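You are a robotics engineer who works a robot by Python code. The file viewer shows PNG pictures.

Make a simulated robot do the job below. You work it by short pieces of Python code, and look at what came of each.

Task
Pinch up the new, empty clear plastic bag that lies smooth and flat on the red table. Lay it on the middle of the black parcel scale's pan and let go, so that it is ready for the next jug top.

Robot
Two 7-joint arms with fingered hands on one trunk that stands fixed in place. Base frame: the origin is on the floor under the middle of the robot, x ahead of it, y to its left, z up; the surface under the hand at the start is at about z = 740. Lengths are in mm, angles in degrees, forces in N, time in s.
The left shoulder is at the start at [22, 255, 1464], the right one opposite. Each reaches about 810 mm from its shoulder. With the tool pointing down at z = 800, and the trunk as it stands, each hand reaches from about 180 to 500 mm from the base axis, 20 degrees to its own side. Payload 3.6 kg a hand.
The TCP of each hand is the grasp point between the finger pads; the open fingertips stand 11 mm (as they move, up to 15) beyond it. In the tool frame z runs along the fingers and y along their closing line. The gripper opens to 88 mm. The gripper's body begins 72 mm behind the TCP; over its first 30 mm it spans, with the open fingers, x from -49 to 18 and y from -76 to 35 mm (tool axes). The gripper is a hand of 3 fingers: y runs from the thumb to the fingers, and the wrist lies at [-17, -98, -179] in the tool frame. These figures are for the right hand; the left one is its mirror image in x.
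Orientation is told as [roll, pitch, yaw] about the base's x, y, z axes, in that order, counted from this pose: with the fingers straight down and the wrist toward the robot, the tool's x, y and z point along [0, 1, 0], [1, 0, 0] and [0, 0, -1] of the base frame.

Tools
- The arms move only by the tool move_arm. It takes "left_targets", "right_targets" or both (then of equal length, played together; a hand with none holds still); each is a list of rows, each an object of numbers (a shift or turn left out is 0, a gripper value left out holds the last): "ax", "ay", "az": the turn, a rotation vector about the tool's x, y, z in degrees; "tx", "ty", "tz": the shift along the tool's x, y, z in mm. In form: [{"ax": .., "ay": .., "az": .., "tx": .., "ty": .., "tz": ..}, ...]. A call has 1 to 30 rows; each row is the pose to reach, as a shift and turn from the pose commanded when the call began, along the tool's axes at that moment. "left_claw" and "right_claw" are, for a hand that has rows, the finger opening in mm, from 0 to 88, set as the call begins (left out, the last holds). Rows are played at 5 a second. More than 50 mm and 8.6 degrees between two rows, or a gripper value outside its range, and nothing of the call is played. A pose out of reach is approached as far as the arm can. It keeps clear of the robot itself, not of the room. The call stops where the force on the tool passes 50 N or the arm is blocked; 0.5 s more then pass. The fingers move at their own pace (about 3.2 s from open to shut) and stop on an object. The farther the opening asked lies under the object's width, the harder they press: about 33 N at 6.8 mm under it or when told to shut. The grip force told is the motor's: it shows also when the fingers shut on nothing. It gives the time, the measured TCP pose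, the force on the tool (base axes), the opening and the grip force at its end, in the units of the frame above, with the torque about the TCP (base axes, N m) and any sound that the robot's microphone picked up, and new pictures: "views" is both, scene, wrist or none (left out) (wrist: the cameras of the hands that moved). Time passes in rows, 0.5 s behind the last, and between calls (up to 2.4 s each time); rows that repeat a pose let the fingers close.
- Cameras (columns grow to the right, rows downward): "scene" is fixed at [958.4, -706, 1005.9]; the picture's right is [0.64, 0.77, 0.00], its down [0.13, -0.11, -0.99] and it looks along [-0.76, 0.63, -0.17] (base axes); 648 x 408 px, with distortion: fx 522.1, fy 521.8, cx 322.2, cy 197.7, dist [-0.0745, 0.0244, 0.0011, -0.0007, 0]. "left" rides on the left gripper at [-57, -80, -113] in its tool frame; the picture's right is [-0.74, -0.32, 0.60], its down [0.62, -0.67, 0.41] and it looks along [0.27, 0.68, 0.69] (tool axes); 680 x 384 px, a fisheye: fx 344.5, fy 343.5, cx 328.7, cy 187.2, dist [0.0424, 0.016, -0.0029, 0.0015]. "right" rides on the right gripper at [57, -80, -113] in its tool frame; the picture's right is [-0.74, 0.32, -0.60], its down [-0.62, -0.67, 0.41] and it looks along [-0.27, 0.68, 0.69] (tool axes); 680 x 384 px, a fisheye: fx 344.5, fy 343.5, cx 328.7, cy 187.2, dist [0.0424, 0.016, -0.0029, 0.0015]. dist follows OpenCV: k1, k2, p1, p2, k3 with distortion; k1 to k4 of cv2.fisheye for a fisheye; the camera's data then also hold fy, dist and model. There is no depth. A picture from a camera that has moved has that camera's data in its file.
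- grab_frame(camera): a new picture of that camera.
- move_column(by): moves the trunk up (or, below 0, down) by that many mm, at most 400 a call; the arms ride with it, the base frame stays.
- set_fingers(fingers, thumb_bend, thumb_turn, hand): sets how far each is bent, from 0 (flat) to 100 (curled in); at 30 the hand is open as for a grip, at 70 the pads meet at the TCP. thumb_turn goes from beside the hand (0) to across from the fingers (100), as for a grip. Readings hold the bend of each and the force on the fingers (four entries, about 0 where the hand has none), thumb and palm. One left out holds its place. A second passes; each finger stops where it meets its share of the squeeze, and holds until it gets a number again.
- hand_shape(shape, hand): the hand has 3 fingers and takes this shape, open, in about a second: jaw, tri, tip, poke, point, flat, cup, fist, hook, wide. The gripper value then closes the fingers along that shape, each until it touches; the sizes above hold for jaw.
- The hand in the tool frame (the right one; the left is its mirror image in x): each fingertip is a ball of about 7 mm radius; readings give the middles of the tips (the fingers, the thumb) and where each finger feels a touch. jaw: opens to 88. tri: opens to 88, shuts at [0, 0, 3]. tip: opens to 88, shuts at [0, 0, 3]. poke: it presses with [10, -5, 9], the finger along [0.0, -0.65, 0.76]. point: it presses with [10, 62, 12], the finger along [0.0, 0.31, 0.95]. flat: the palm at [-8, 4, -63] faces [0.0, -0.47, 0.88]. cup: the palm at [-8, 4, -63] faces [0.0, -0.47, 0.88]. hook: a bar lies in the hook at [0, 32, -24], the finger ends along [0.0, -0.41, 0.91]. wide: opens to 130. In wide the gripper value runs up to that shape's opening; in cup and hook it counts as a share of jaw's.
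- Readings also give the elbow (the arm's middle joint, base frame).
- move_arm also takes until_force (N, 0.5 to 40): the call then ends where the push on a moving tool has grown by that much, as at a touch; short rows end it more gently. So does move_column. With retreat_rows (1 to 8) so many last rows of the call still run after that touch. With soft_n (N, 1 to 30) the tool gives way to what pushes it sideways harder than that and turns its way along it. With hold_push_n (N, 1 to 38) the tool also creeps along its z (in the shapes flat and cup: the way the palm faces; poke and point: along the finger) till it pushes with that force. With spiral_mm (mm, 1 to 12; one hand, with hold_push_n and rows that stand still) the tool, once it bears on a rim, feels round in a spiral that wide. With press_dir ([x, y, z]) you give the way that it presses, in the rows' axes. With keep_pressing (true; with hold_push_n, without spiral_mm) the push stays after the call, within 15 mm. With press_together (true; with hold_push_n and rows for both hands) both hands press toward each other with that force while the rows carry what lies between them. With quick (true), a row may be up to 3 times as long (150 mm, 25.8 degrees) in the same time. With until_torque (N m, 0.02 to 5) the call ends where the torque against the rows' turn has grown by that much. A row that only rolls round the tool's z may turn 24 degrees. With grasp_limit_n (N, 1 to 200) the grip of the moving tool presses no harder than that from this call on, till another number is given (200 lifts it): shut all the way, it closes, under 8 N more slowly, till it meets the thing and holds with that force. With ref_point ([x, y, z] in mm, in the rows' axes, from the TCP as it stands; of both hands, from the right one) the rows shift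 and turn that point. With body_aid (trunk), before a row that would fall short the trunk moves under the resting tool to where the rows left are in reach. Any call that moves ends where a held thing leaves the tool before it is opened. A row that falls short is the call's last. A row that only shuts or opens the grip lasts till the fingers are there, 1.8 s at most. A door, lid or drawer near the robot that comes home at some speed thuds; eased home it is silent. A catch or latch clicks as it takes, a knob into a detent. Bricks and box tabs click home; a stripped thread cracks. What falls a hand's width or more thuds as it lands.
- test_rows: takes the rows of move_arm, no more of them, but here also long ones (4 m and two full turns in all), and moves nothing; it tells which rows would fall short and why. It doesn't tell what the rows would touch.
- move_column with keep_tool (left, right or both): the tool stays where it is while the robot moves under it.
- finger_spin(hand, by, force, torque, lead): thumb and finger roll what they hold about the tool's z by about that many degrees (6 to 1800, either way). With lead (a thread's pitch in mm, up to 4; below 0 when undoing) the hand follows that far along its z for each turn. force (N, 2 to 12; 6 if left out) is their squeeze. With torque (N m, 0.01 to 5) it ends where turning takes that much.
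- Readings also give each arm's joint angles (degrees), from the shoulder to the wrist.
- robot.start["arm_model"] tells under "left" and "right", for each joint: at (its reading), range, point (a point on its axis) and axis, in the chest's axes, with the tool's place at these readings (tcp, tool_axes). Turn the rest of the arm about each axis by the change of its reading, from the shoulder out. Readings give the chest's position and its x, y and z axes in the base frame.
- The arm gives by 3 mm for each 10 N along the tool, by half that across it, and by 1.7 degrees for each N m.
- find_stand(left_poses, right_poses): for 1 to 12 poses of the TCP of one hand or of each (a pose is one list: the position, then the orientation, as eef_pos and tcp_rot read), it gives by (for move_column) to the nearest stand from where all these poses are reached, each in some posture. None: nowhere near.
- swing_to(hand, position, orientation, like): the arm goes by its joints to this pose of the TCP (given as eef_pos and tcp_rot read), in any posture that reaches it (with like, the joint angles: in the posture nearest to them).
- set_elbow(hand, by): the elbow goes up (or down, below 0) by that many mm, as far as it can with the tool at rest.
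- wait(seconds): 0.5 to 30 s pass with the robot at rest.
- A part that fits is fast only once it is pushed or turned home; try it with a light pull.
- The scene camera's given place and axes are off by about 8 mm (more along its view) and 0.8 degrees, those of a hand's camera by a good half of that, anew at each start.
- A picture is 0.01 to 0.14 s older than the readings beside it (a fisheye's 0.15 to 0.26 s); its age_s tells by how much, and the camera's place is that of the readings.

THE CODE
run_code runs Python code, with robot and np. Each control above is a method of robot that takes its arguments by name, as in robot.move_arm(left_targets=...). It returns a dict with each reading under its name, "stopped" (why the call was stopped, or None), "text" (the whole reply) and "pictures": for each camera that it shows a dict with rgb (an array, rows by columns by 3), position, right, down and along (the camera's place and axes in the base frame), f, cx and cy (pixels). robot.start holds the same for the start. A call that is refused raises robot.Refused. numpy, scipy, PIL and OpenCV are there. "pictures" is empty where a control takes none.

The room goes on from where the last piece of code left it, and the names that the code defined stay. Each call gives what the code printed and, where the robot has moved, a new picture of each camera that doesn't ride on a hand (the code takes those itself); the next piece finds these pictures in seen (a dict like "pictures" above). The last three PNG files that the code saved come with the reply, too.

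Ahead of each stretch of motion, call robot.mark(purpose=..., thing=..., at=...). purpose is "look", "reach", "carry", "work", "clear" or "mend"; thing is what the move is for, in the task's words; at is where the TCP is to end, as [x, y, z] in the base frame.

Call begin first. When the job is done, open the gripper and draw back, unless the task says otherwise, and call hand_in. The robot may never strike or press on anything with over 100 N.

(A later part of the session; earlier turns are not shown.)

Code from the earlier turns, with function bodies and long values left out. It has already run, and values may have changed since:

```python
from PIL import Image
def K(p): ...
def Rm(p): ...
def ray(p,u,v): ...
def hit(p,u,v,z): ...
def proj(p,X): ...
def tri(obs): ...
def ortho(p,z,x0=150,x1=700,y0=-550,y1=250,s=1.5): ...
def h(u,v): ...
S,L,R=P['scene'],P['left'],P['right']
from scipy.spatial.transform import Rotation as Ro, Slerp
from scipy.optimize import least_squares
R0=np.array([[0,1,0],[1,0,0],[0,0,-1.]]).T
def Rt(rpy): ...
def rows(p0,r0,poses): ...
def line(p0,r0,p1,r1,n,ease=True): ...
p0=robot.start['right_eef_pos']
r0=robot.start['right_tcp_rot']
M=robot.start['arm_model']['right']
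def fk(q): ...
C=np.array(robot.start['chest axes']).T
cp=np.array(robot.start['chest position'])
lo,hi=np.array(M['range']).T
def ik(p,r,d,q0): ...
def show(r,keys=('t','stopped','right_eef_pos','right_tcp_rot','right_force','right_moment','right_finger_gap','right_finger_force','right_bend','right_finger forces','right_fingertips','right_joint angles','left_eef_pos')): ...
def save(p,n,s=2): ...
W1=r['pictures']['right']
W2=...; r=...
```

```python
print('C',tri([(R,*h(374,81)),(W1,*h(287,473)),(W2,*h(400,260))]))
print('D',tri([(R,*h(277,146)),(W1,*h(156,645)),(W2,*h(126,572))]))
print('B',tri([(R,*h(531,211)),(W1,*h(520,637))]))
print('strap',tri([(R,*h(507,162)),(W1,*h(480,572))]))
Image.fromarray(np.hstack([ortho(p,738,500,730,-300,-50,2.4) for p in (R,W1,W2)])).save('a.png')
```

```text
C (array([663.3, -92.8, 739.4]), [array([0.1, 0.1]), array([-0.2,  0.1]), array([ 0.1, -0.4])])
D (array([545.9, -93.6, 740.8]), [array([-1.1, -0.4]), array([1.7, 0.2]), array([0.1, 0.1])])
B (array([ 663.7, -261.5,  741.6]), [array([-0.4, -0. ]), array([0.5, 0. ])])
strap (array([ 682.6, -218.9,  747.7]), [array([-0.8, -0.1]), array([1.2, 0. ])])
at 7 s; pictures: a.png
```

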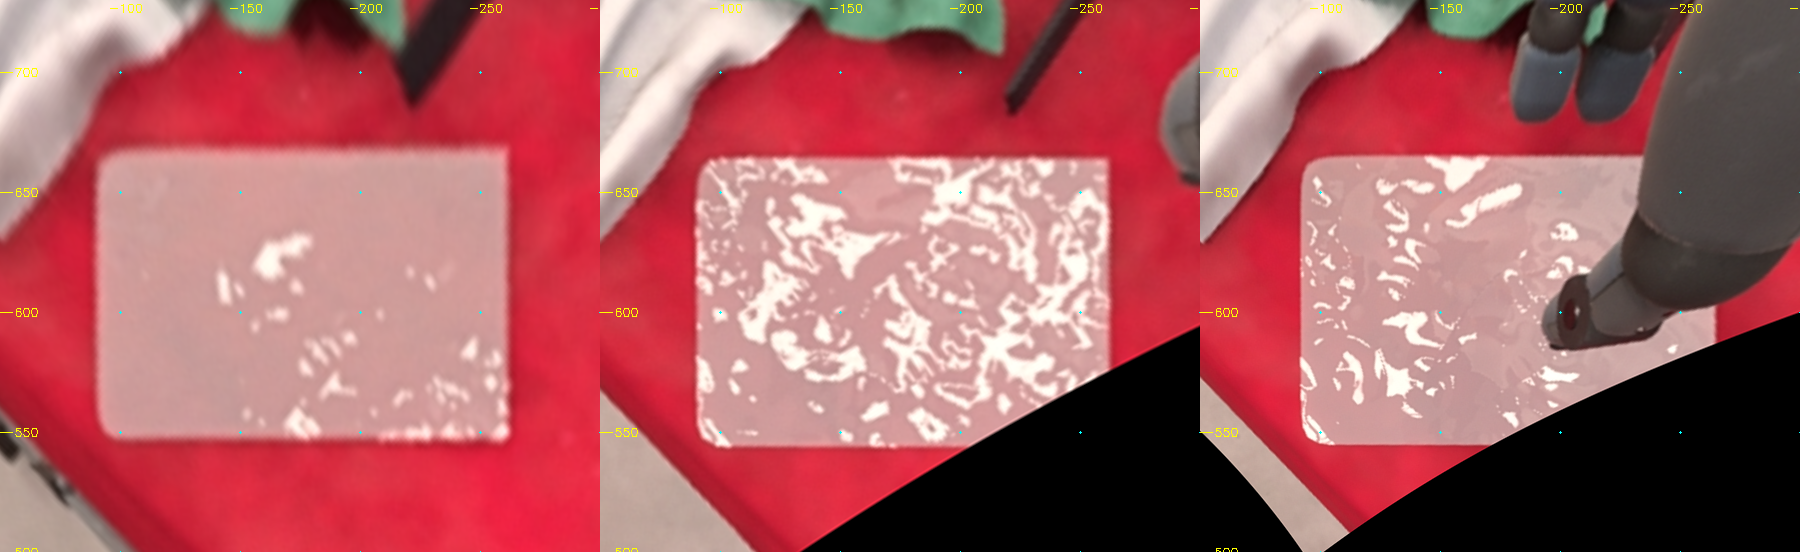

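```python
pc=np.array([610.5,-177,795.]);rc=[0,0,0]
G=[0,-1.0,0]
poses=[([608,-177,780],[0,-.5,0]),([606,-177,765],G)]+[([606,-177,z],G) for z in (760,757,754,752,750,748,746,744)]
robot.mark(purpose='reach',thing='clear plastic bag',at=[606,-177,751])
r=robot.move_arm(right_targets=rows(pc,rc,poses),until_force=3,views='wrist')
print(r['text']); W3=r['pictures']['right']; save(W3,'w3.png')
```

```text
t: 9.8
left_eef_pos: [280.8, -33.0, 775.1]
left_tcp_rot: [0.0, 3.0, 0.0]
left_force: [0.5, -0.3, -0.2]
left_moment: [0.02, 0.0, -0.01]
left_finger_gap: 88.0
left_finger_force: 0.0
left_shape: jaw
left_bend: [30.0, 30.0, 97.0]
left_finger forces: [0.0, 0.0, 0.1, 0.0, 0.0, 0.0]
left_fingertips: [[-10.9, 50.8, 3.2], [10.5, 51.9, 3.4], [-0.1, -50.2, 1.5]]
left_joint angles: [22.8, 8.1, -82.0, 103.8, -14.2, -93.5, 80.9]
left_elbow: [152.6, 270.2, 950.2]
right_eef_pos: [605.7, -176.0, 752.4]
right_tcp_rot: [-0.2, -0.8, 0.1]
right_force: [0.0, -0.8, 0.9]
right_moment: [-0.02, 0.04, 0.0]
right_finger_gap: 48.6
right_finger_force: 0.1
right_shape: jaw
right_bend: [47.0, 49.0, 100.0]
right_finger forces: [0.0, 0.0, 0.0, 0.0, 0.1, 0.0]
right_fingertips: [[10.5, 31.8, 3.7], [-9.4, 31.7, 4.4], [0.3, -34.6, 2.4]]
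right_joint angles: [34.5, 4.5, -23.2, 57.2, 1.5, -48.5, 22.4]
right_elbow: [231.5, -267.1, 987.0]
right joints allow a turn about the tool's z of: [60.0, -50.0]
trunk travel left (down, up): [-386.0, 372.0]
chest position: [30.1, 0.1, 1243.5]
chest axes: [[0.9973, 0.0, -0.0735], [0.0, 1.0, 0.0003], [0.0735, -0.0003, 0.9973]]
stopped in row 9 (right hand): the force on the tool changed by as much as was asked; the commanded pose now lies on the row's line, as far along as the tool got
at 10 s; pictures: scene, w3.png
```

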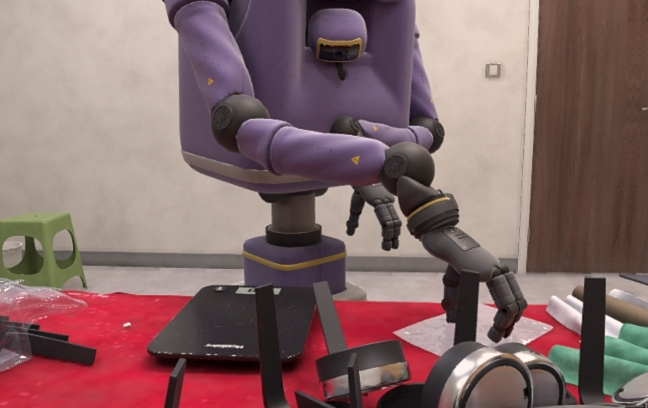

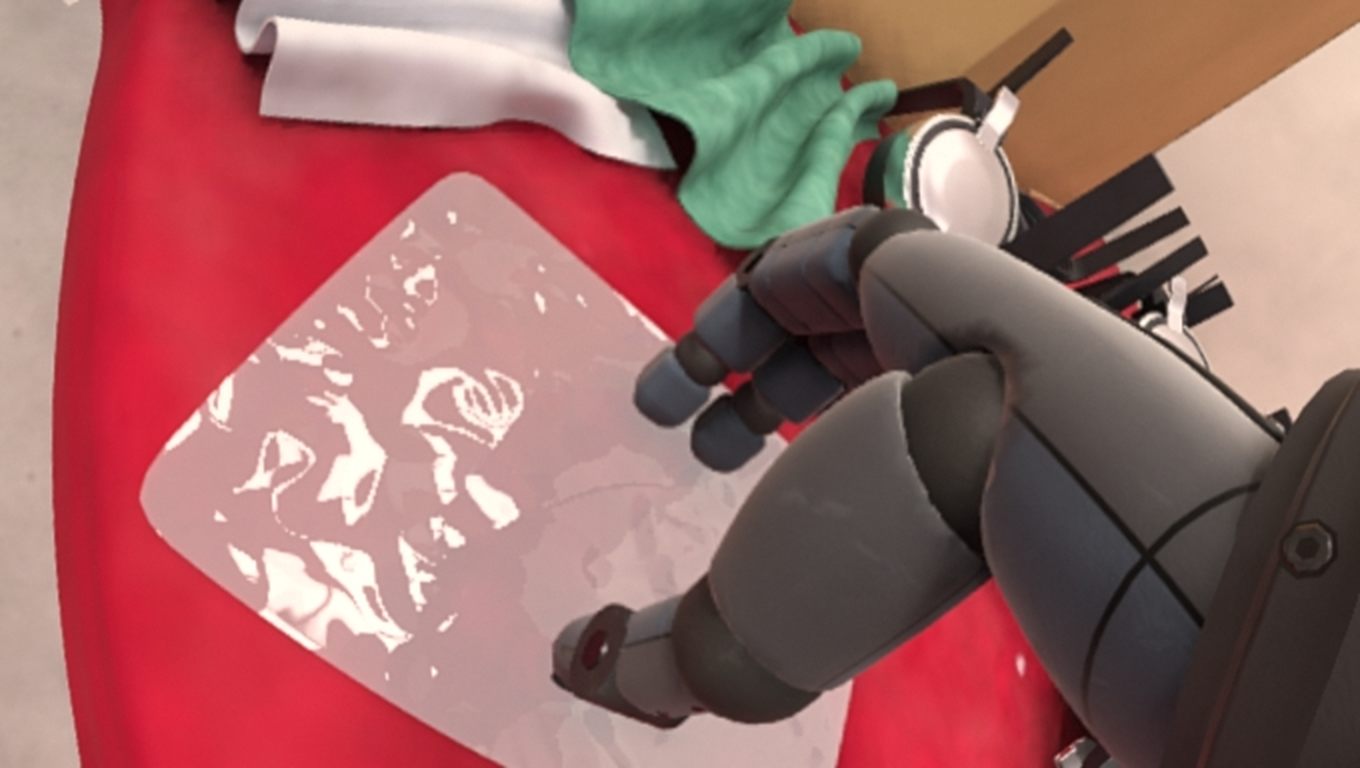

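```python
robot.mark(purpose='work',thing='clear plastic bag',at=[606,-177,751])
Z=dict(tx=0,ty=0,tz=0)
r=robot.move_arm(right_targets=[Z]*3,hold_push_n=6,views='wrist')
print('\n'.join(l for l in r['text'].split('\n') if not l.startswith('left'))); W3=r['pictures']['right']; save(W3,'w3.png')
```

```text
t: 10.6
right_eef_pos: [606.2, -175.9, 752.1]
right_tcp_rot: [-0.1, -0.8, 0.2]
right_force: [-1.4, -0.3, 6.5]
right_mean force: [-0.37, -0.18, 3.61]
right_moment: [-0.02, 0.28, 0.04]
right_finger_gap: 50.0
right_finger_force: 0.1
right_shape: jaw
right_bend: [47.0, 48.0, 100.0]
right_finger forces: [0.0, 0.1, 0.0, 0.0, 0.0, 0.0]
right_fingertips: [[10.5, 31.8, 3.7], [-9.4, 31.7, 4.4], [0.3, -34.6, 2.4]]
right_joint angles: [34.8, 4.5, -23.2, 56.7, 1.7, -48.2, 22.3]
right_elbow: [227.6, -267.4, 990.3]
right joints allow a turn about the tool's z of: [60.0, -50.0]
trunk travel left (down, up): [-386.0, 372.0]
chest position: [29.5, 0.3, 1243.7]
chest axes: [[0.9973, 0.0, -0.073], [0.0, 1.0, 0.0002], [0.073, -0.0002, 0.9973]]
at 11 s; pictures: scene, w3.png
```

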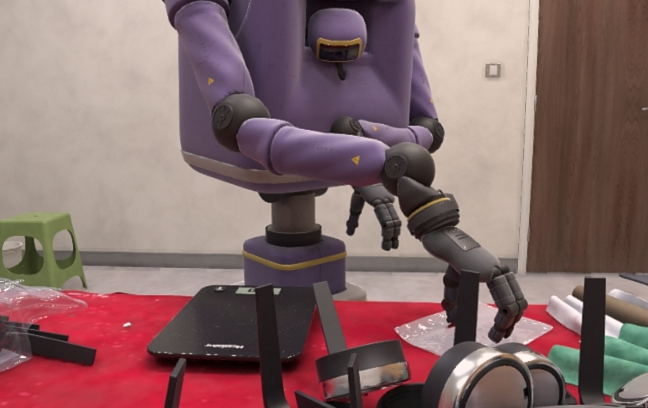

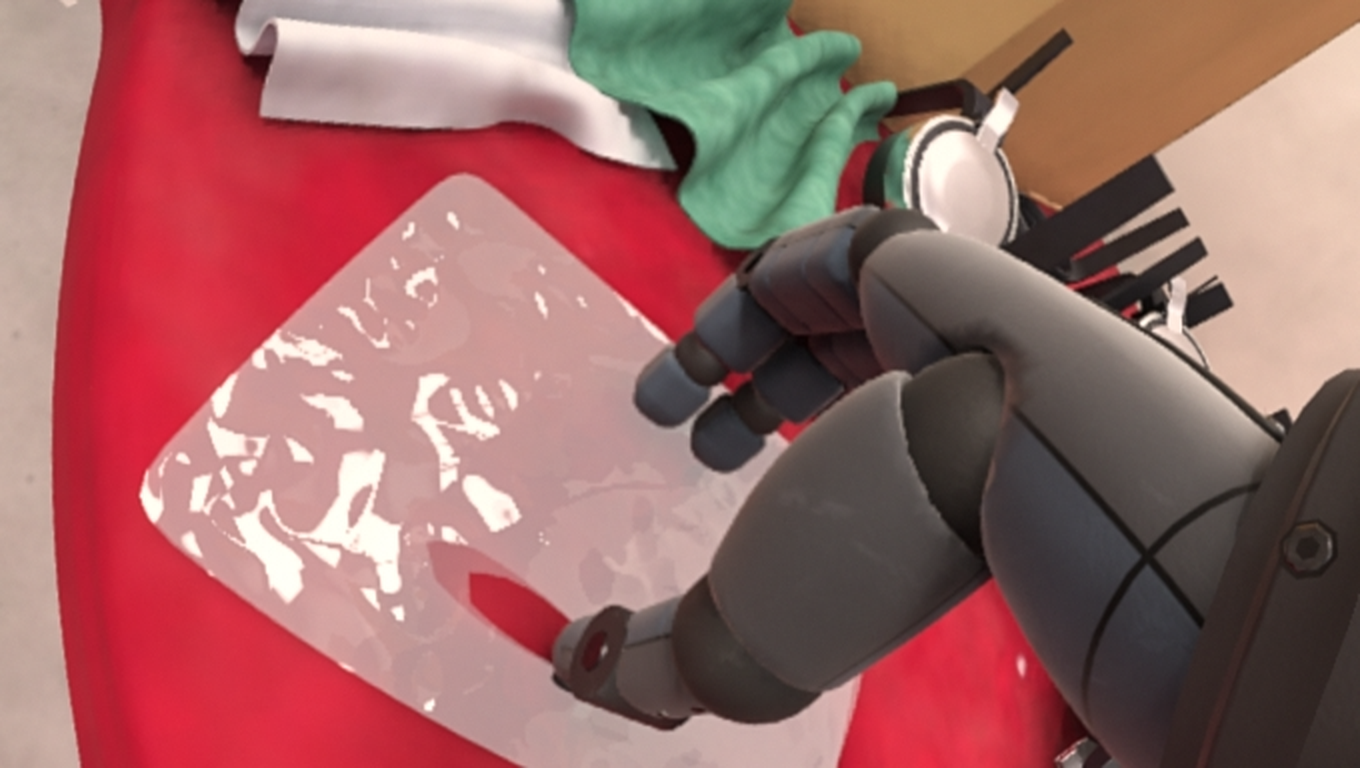

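```python
def pr(r): print('\n'.join(l for l in r['text'].split('\n') if not l.startswith(('left','chest','trunk'))))
r=robot.move_arm(right_targets=[dict(ax=1),dict(ax=2),dict(ax=2)],hold_push_n=6,views='wrist')
pr(r); W3=r['pictures']['right']; save(W3,'w3.png')
```

```text
t: 11.5
right_eef_pos: [607.4, -177.9, 751.6]
right_tcp_rot: [0.1, 0.8, 0.3]
right_force: [0.0, -0.2, 4.5]
right_moment: [-0.01, -0.19, -0.03]
right_finger_gap: 49.3
right_finger_force: 0.0
right_shape: jaw
right_bend: [48.0, 47.0, 100.0]
right_finger forces: [0.0, 0.1, 0.0, 0.0, 0.0, 0.0]
right_fingertips: [[10.2, 32.1, 3.6], [-9.3, 32.5, 3.7], [-0.4, -31.8, 2.8]]
right_joint angles: [36.0, 4.2, -23.1, 55.1, 3.0, -49.4, 21.4]
right_elbow: [231.7, -263.3, 990.8]
right joints allow a turn about the tool's z of: [50.0, -50.0]
at 12 s; pictures: scene, w3.png
```

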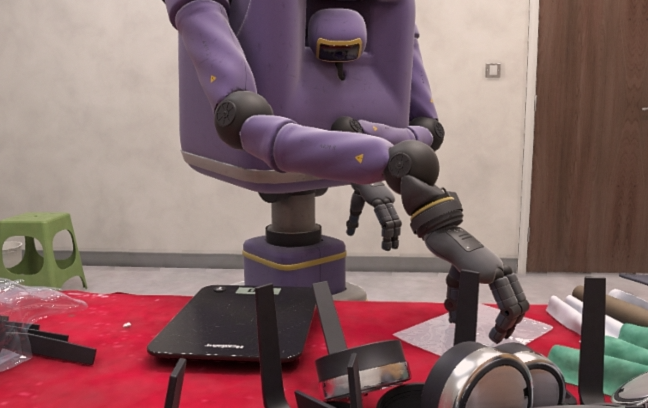

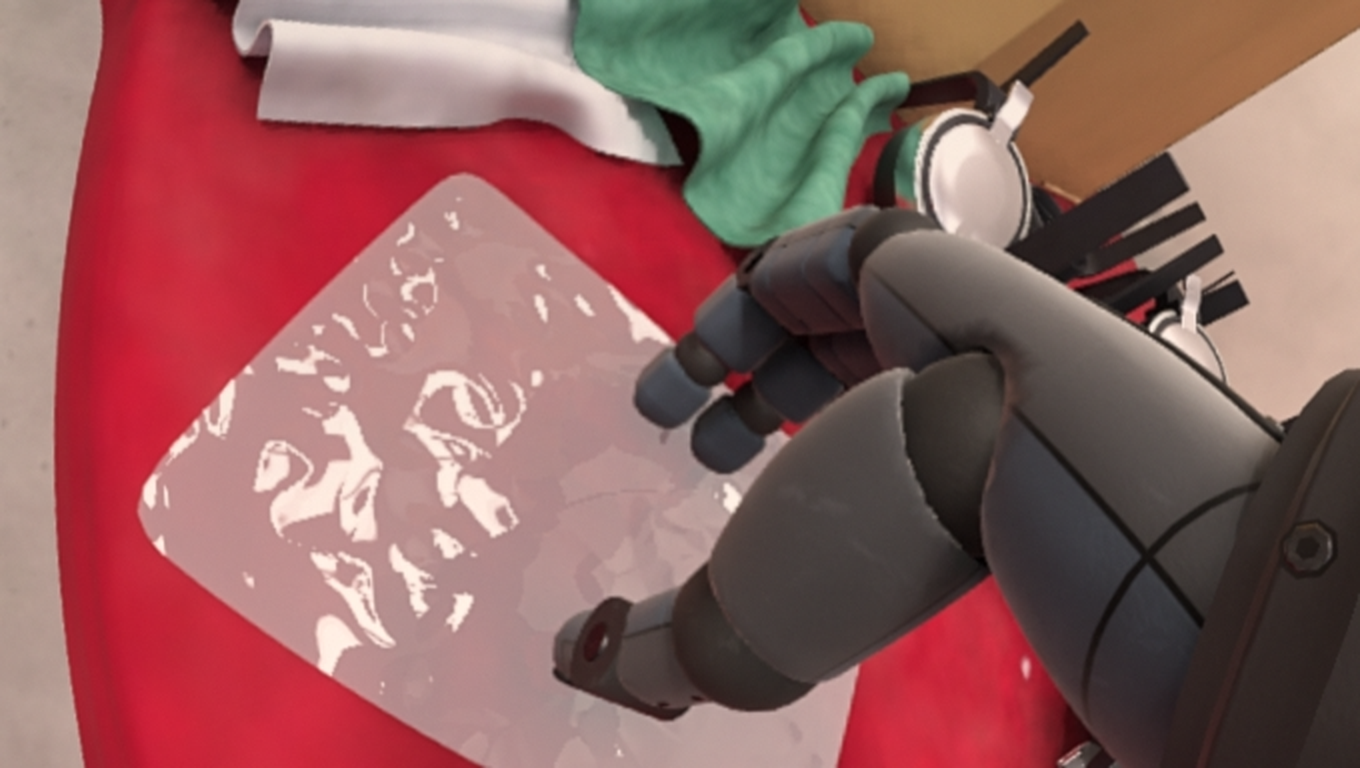

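```python
r=robot.move_arm(right_targets=[dict(ax=-0.9)]*2,hold_push_n=8)
pr(r)
if abs(r['right_moment'][1])/max(r['right_force'][2],1)<0.028:
    r=robot.move_arm(right_targets=[Z]*11,right_claw=0,hold_push_n=8,views='wrist')
    pr(r); W4=r['pictures']['right']; save(W4,'w4.png')
```

```text
t: 12.3
right_eef_pos: [606.6, -176.5, 751.8]
right_tcp_rot: [0.3, -0.4, 0.0]
right_force: [-0.6, -1.0, 8.3]
right_moment: [-0.05, -0.2, -0.07]
right_finger_gap: 48.8
right_finger_force: 0.1
right_shape: jaw
right_bend: [47.0, 49.0, 100.0]
right_finger forces: [0.0, 0.0, 0.0, 0.0, 0.0, 0.0]
right_fingertips: [[10.2, 32.2, 4.0], [-9.6, 32.4, 4.7], [0.1, -33.1, 2.4]]
right_joint angles: [35.2, 4.3, -23.1, 55.9, 2.2, -48.5, 22.0]
right_elbow: [232.3, -264.5, 990.4]
right joints allow a turn about the tool's z of: [50.0, -50.0]
t: 17.1
right_eef_pos: [606.6, -176.1, 750.2]
right_tcp_rot: [0.2, 0.1, 0.1]
right_force: [-0.9, 0.8, 8.1]
right_mean force: [-1.84, -0.03, 7.85]
right_moment: [-0.05, 0.03, -0.03]
right_finger_gap: 0.0
right_finger_force: 32.6
right_shape: jaw
right_bend: [74.0, 62.0, 100.0]
right_finger forces: [0.0, 0.0, 0.1, 0.0, 0.1, 0.1]
right_fingertips: [[10.1, -3.3, 2.0], [-9.7, -2.7, 1.8], [0.7, -14.7, 0.3]]
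right_joint angles: [35.5, 4.2, -23.1, 55.4, 2.5, -48.7, 21.8]
right_elbow: [234.9, -267.6, 993.3]
right joints allow a turn about the tool's z of: [50.0, -50.0]
at 17 s; pictures: scene, w4.png
```

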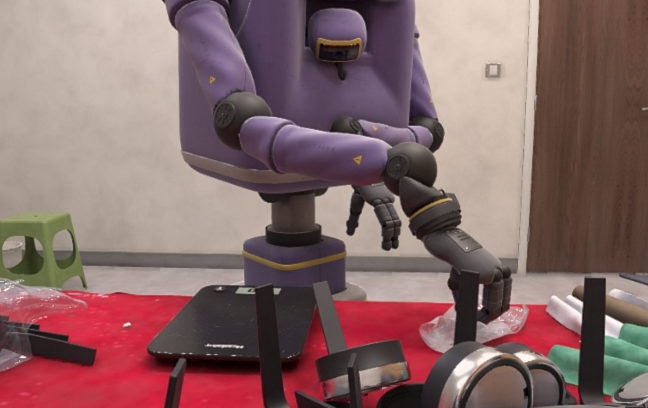

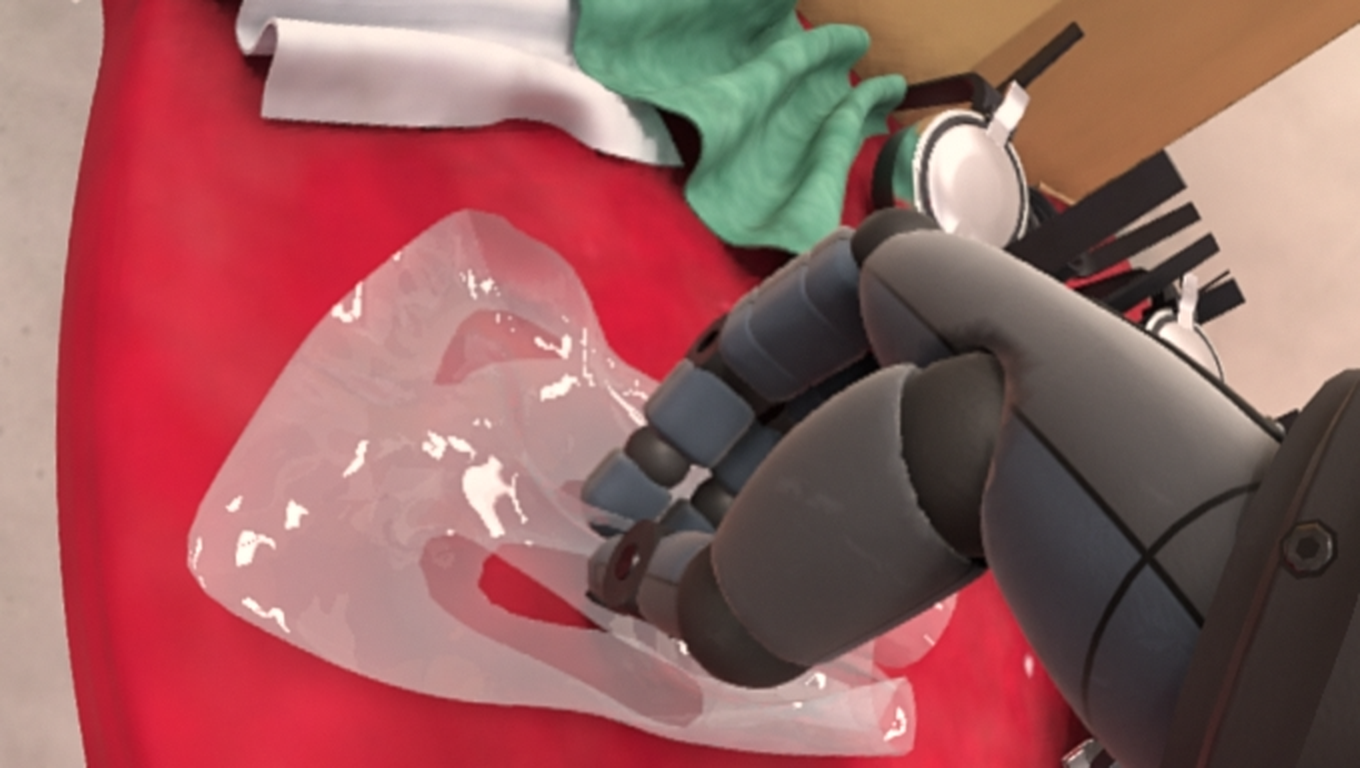

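```python
robot.mark(purpose='carry',thing='clear plastic bag',at=[420,-380,768])
pc=np.array([606.6,-176.5,749.]);rc=[0,0.1,0]
poses=[([606.6,-176.5,754],[0,0,0]),([606,-176.5,765],[0,0,0]),([604,-177,781],[0,0,0]),([599,-179,799],[0,0,1]),([591,-182,816],[0,0,2.5]),([581,-187,829],[0,0,4.5]),([572,-192,836],[0,0,6])]
r=robot.move_arm(right_targets=rows(pc,rc,poses),views='wrist')
pr(r); W5=r['pictures']['right']; save(W5,'w5.png')
S5=robot.grab_frame(camera='scene')['pictures']['scene']
Image.fromarray(S5['rgb'][190:390,300:600]).resize((1200,800),Image.LANCZOS).save('s5.png')
```

```text
t: 19.0
right_eef_pos: [571.0, -192.3, 832.3]
right_tcp_rot: [-0.1, 0.1, 6.0]
right_force: [0.1, -0.5, -0.5]
right_moment: [0.01, -0.01, 0.05]
right_finger_gap: 0.0
right_finger_force: 33.0
right_shape: jaw
right_bend: [74.0, 63.0, 100.0]
right_finger forces: [0.0, 0.1, 0.0, 0.1, 0.0, 0.0]
right_fingertips: [[10.1, -3.3, 2.0], [-9.7, -2.7, 1.8], [0.0, -12.6, 1.3]]
right_joint angles: [30.6, 16.0, -27.3, 84.4, 13.2, -66.4, 20.2]
right_elbow: [204.0, -327.3, 986.5]
right joints allow a turn about the tool's z of: [110.0, -90.0]
at 19 s; pictures: scene, w5.png, s5.png
```

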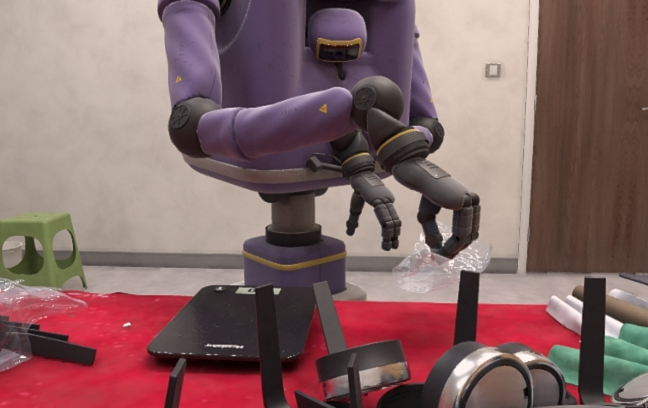

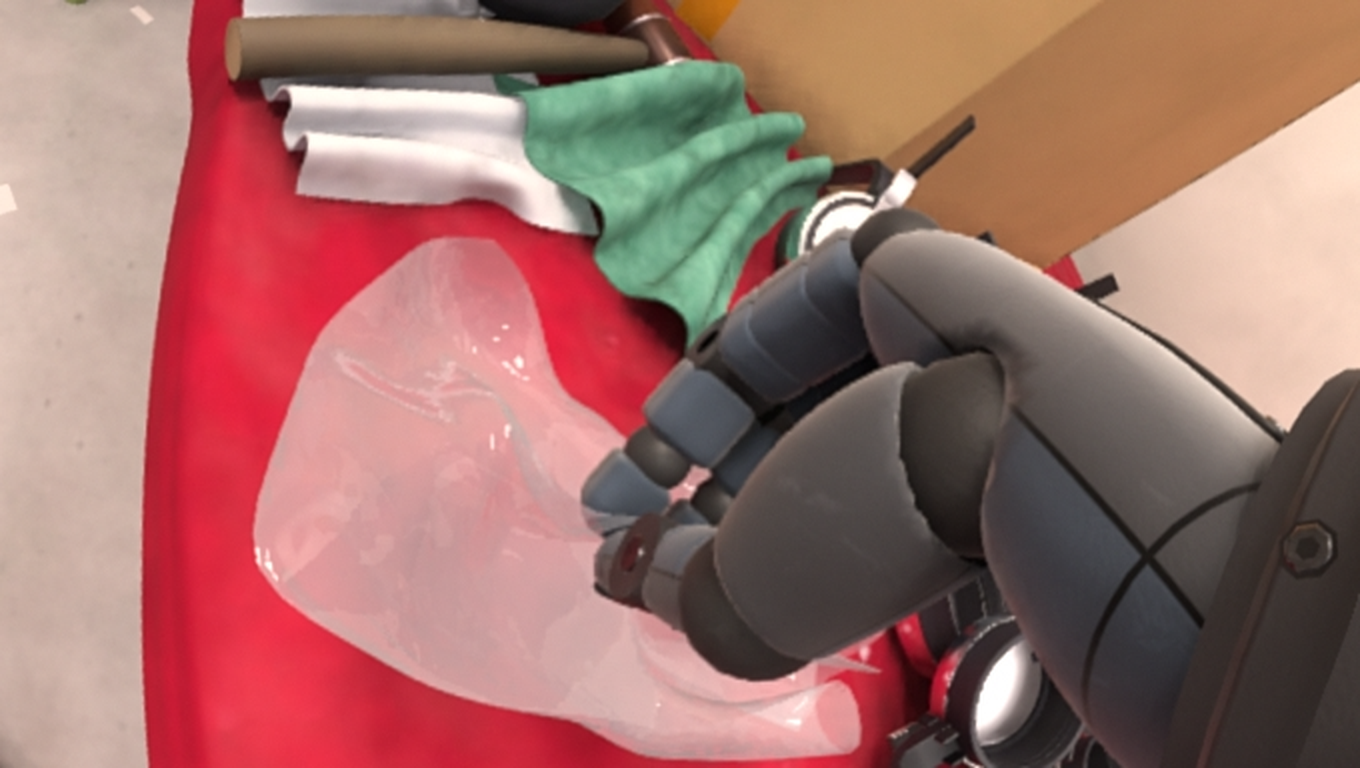

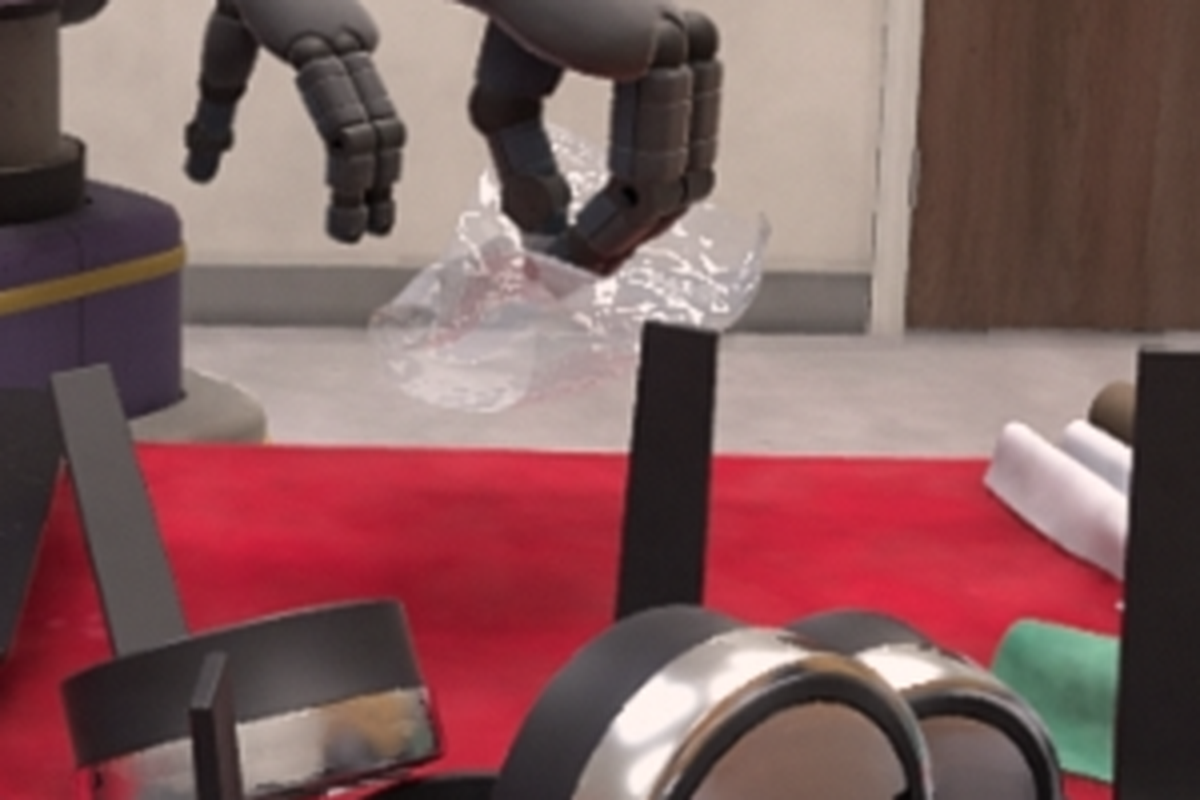

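```python
pc=np.array([571.5,-192.3,832.5]);rc=[0,0,6]
B=np.array([pc,[490,-215,875],[412,-300,885],[415,-380,818]])
poses=[];n=12
for i in range(1,n+1):
    s=i/n;s=s*s*(3-2*s)
    p=(1-s)**3*B[0]+3*s*(1-s)**2*B[1]+3*s*s*(1-s)*B[2]+s**3*B[3]
    poses.append((p,[0,0,6+39*s]))
rw=rows(pc,rc,poses)
t=robot.test_rows(right_targets=rows(pc,rc,poses+[([415,-380,765],[0,0,45])]))['text'];print(t)
if t.startswith('every row'):
    robot.mark(purpose='carry',thing='clear plastic bag',at=[415,-380,768])
    r=robot.move_arm(right_targets=rw,views='wrist')
    pr(r); W6=robot.grab_frame(camera='right')['pictures']['right']; save(W6,'w6.png')
    S6=robot.grab_frame(camera='scene')['pictures']['scene']
    Image.fromarray(S6['rgb'][190:390,100:400]).resize((1200,800),Image.LANCZOS).save('s6.png')
    Image.fromarray(np.hstack([ortho(p,756,230,620,-580,-200,2) for p in (R,W6)])).save('a.png')
```

```text
every row is in reach
right fingertips at the last pose, as now bent (base frame): [[405.0, -375.0, 764.0], [419.0, -389.0, 764.0], [405.0, -389.0, 765.0]]
t: 22.5
right_eef_pos: [413.5, -379.8, 819.2]
right_tcp_rot: [0.3, 0.2, 44.8]
right_force: [-0.3, 0.1, 0.0]
right_moment: [0.0, -0.01, -0.03]
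right_finger_gap: 0.0
right_finger_force: 33.0
right_shape: jaw
right_bend: [74.0, 63.0, 100.0]
right_finger forces: [0.0, 0.0, 0.1, 0.0, 0.0, 0.0]
right_fingertips: [[10.1, -3.3, 2.0], [-9.7, -2.7, 1.8], [-1.1, -12.2, 1.4]]
right_joint angles: [3.4, 54.3, -13.6, 97.0, 75.6, -52.2, -40.2]
right_elbow: [75.8, -504.2, 1054.3]
right joints allow a turn about the tool's z of: [270.0, -160.0]
at 23 s; pictures: scene, w6.png, s6.png, a.png
```

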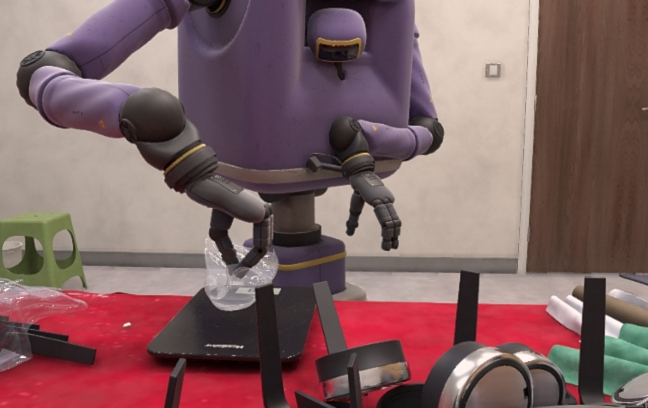

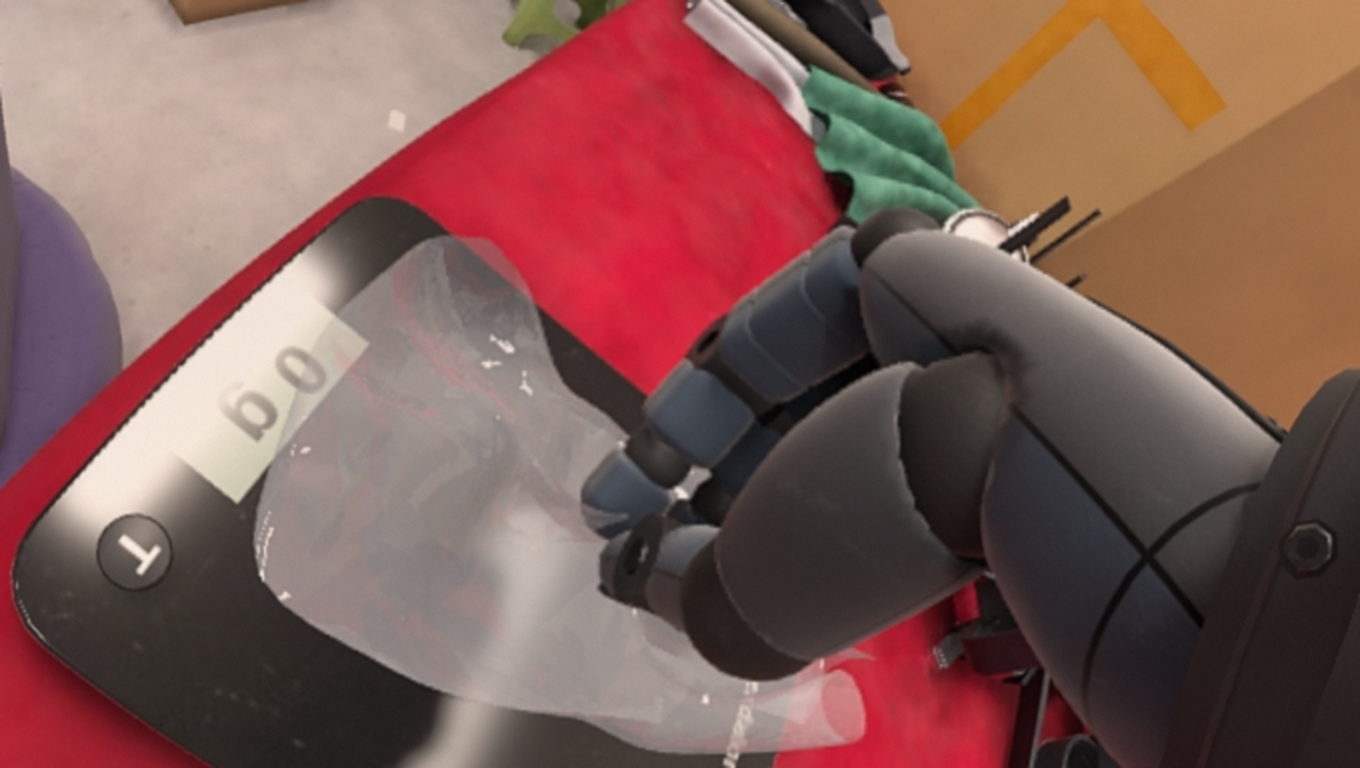

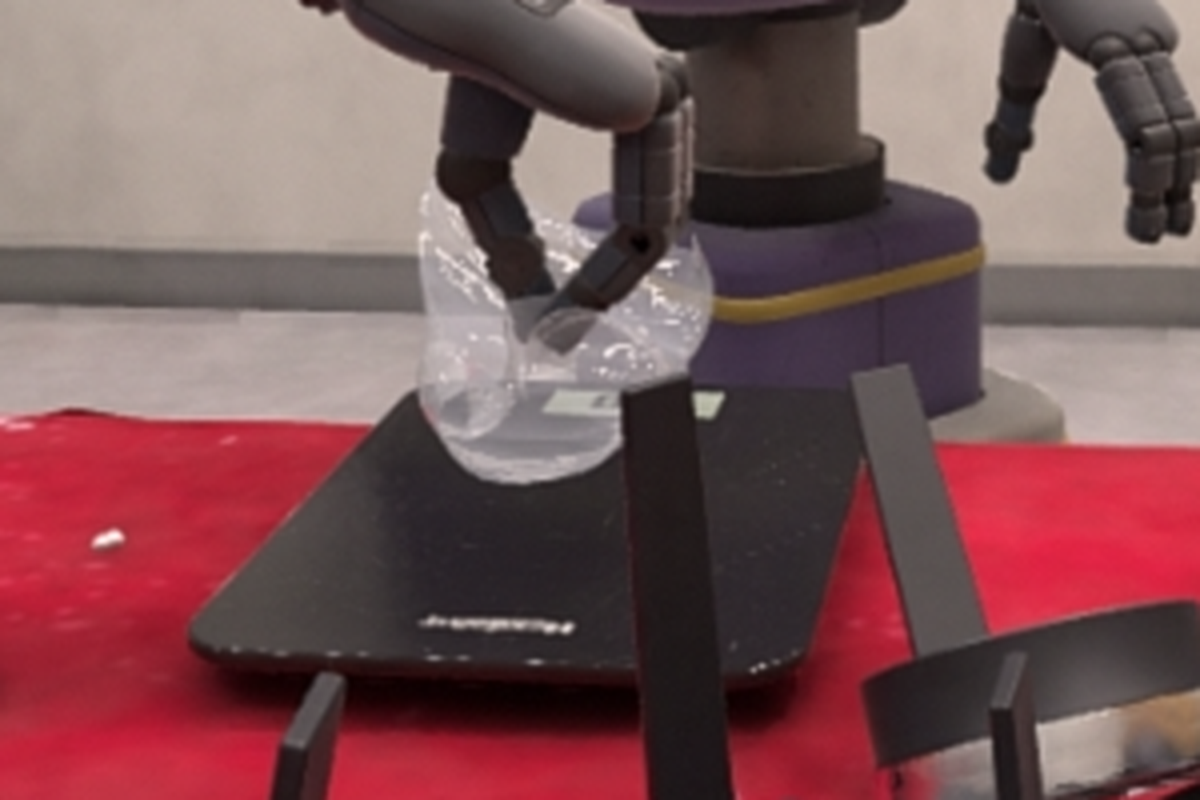

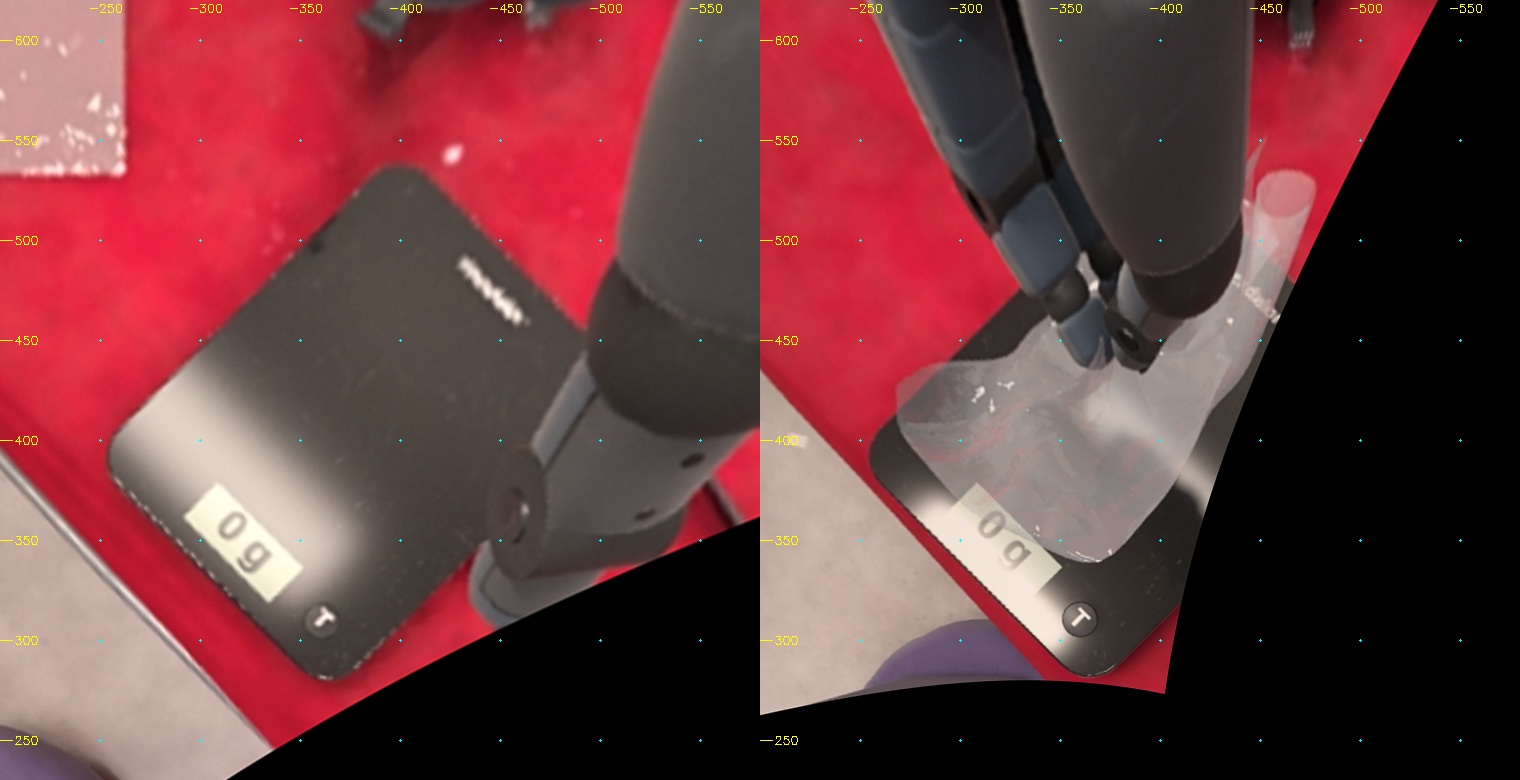

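```python
pc=np.array([415,-380,818.]);rc=[0,0,45]
poses=[([415+1.5*min(1,i/3),-380,z],rc) for i,z in enumerate((806,794,783,775,771,769),1)]
robot.mark(purpose='carry',thing='clear plastic bag',at=[416,-380,769])
r=robot.move_arm(right_targets=rows(pc,rc,poses),until_force=3,views='wrist')
pr(r); W7=r['pictures']['right']; save(W7,'w7.png')
S7=robot.grab_frame(camera='scene')['pictures']['scene']
Image.fromarray(S7['rgb'][190:390,100:400]).resize((1200,800),Image.LANCZOS).save('s7.png')
Image.fromarray(np.hstack([ortho(p,756,230,620,-580,-200,2) for p in (R,W7)])).save('a.png')
```

```text
t: 25.2
right_eef_pos: [414.4, -379.7, 769.9]
right_tcp_rot: [0.2, 0.2, 44.8]
right_force: [-0.6, 0.3, 1.7]
right_moment: [0.03, 0.02, -0.03]
right_finger_gap: 0.0
right_finger_force: 32.9
right_shape: jaw
right_bend: [74.0, 63.0, 100.0]
right_finger forces: [0.0, 0.0, 0.0, 0.0, 0.0, 0.0]
right_fingertips: [[10.1, -3.3, 2.0], [-9.7, -2.7, 1.8], [-1.1, -12.2, 1.4]]
right_joint angles: [5.1, 49.1, -16.6, 88.5, 75.4, -49.3, -47.5]
right_elbow: [78.9, -488.4, 1033.4]
right joints allow a turn about the tool's z of: [260.0, -150.0]
at 25 s; pictures: scene, w7.png, s7.png, a.png
```

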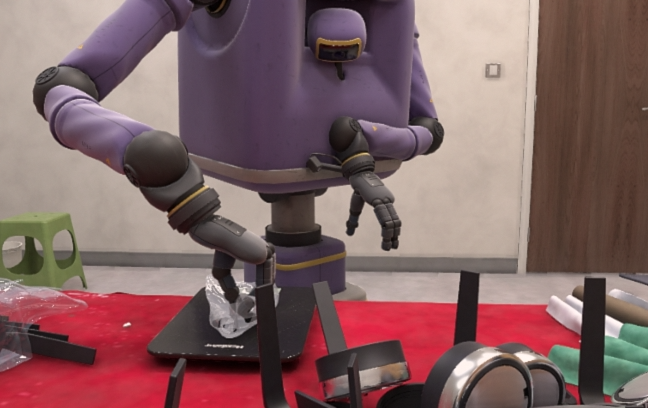

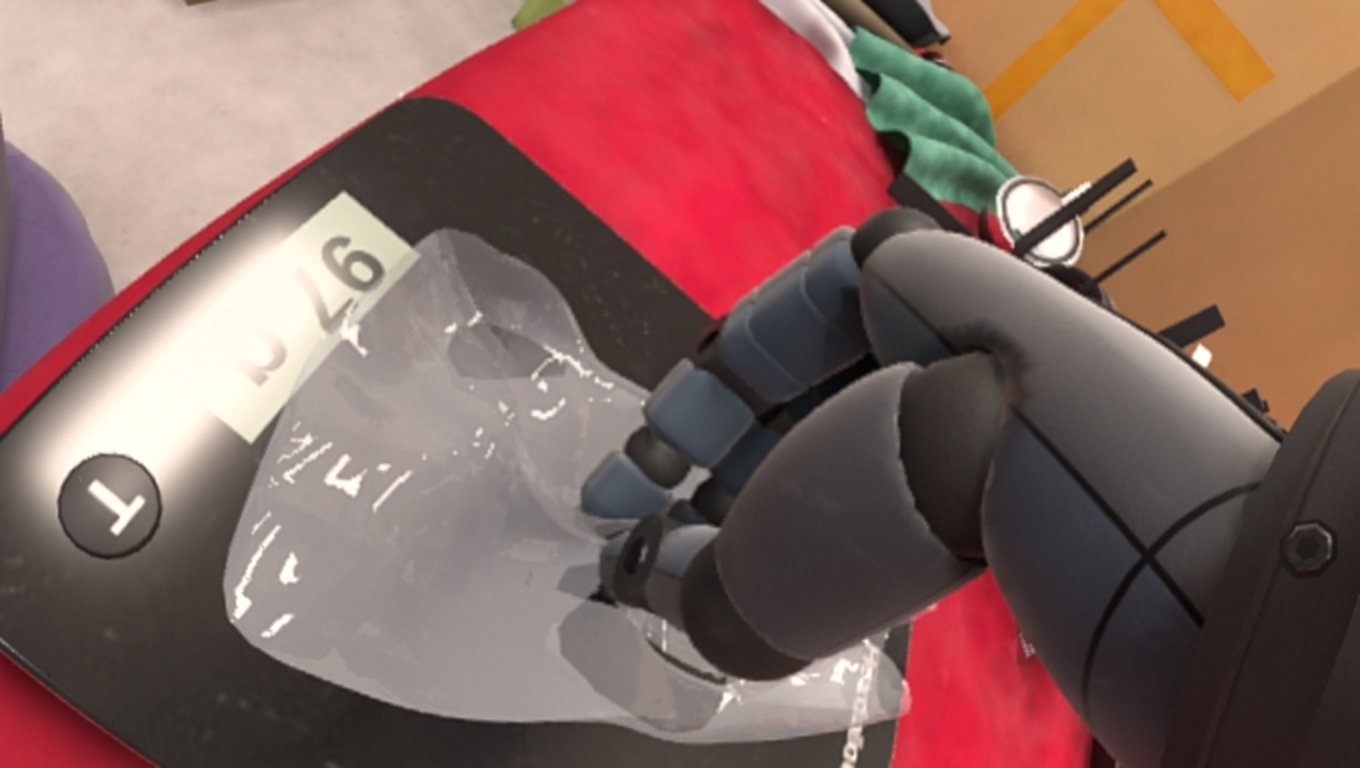

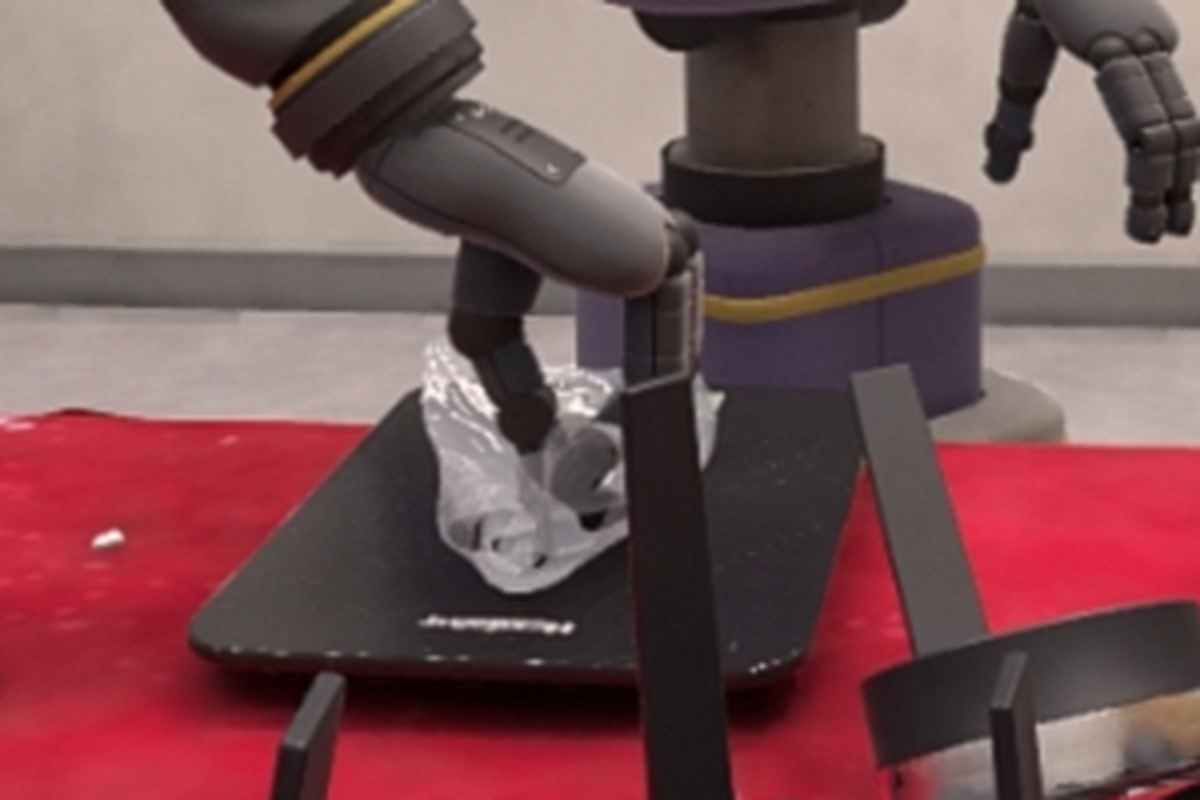

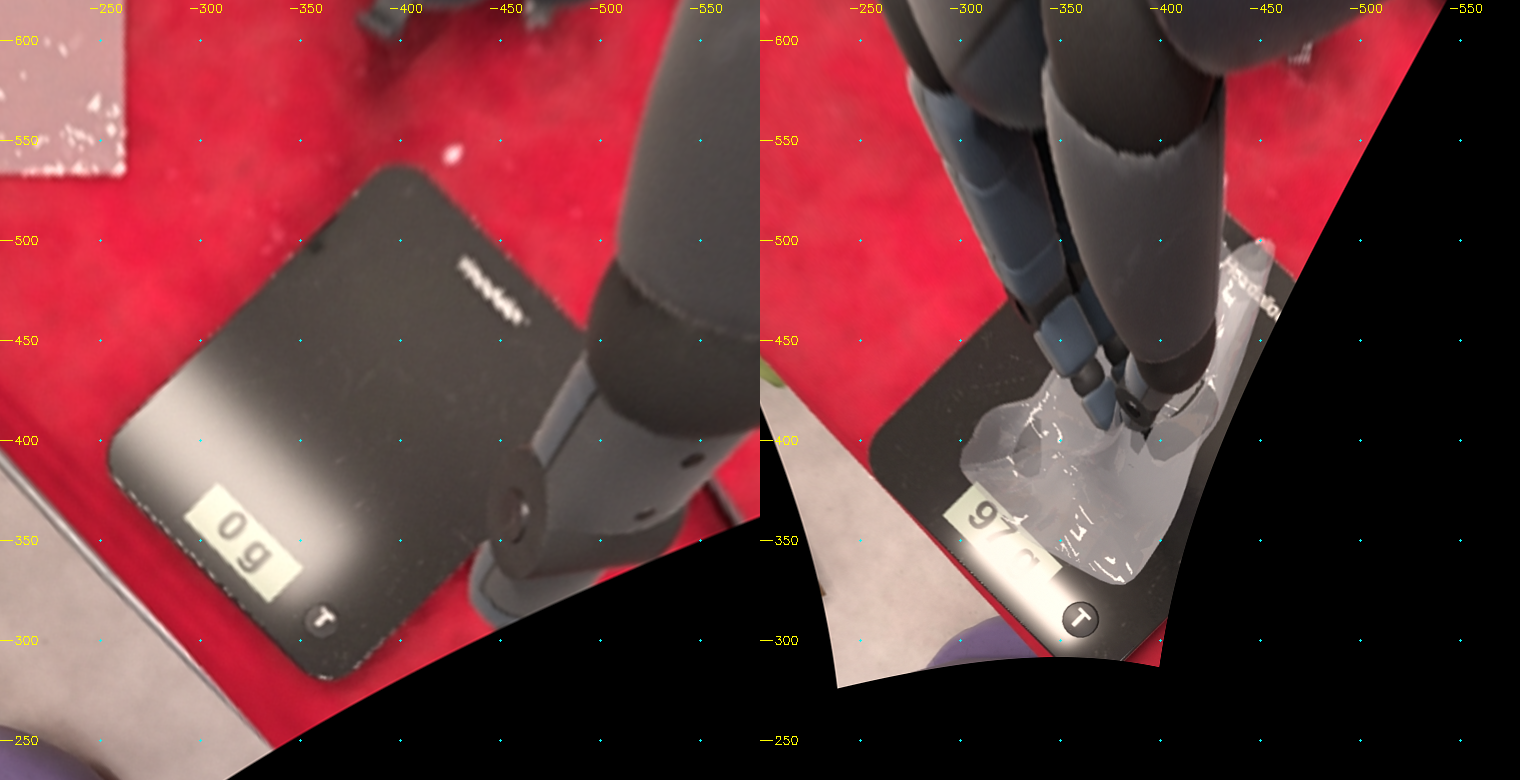

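```python
robot.mark(purpose='clear',thing='clear plastic bag',at=[416,-380,775])
r=robot.move_arm(right_targets=[dict(tz=-z) for z in (0.3,0.6,1,1.5,2,2.5,3,4,6)],right_claw=52,views='wrist')
pr(r); W8=robot.grab_frame(camera='right')['pictures']['right']; save(W8,'w8.png')
S8=robot.grab_frame(camera='scene')['pictures']['scene']
Image.fromarray(S8['rgb'][190:390,100:400]).resize((1200,800),Image.LANCZOS).save('s8.png')
Image.fromarray(np.hstack([ortho(p,756,230,620,-580,-200,2) for p in (R,W8)])).save('a.png')
```

```text
t: 28.6
right_eef_pos: [415.5, -378.7, 776.0]
right_tcp_rot: [0.2, 0.2, 44.8]
right_force: [-0.8, -0.1, 0.4]
right_moment: [0.0, -0.02, 0.02]
right_finger_gap: 50.3
right_finger_force: 0.0
right_shape: jaw
right_bend: [47.0, 48.0, 99.0]
right_finger forces: [0.0, 0.0, 0.1, 0.2, 0.0, 0.0]
right_fingertips: [[10.1, 33.1, 3.9], [-10.5, 32.6, 4.1], [0.0, -34.1, 2.3]]
right_joint angles: [5.3, 49.6, -16.5, 89.2, 75.3, -49.7, -46.7]
right_elbow: [80.0, -484.8, 1036.6]
right joints allow a turn about the tool's z of: [260.0, -150.0]
at 29 s; pictures: scene, w8.png, s8.png, a.png
```

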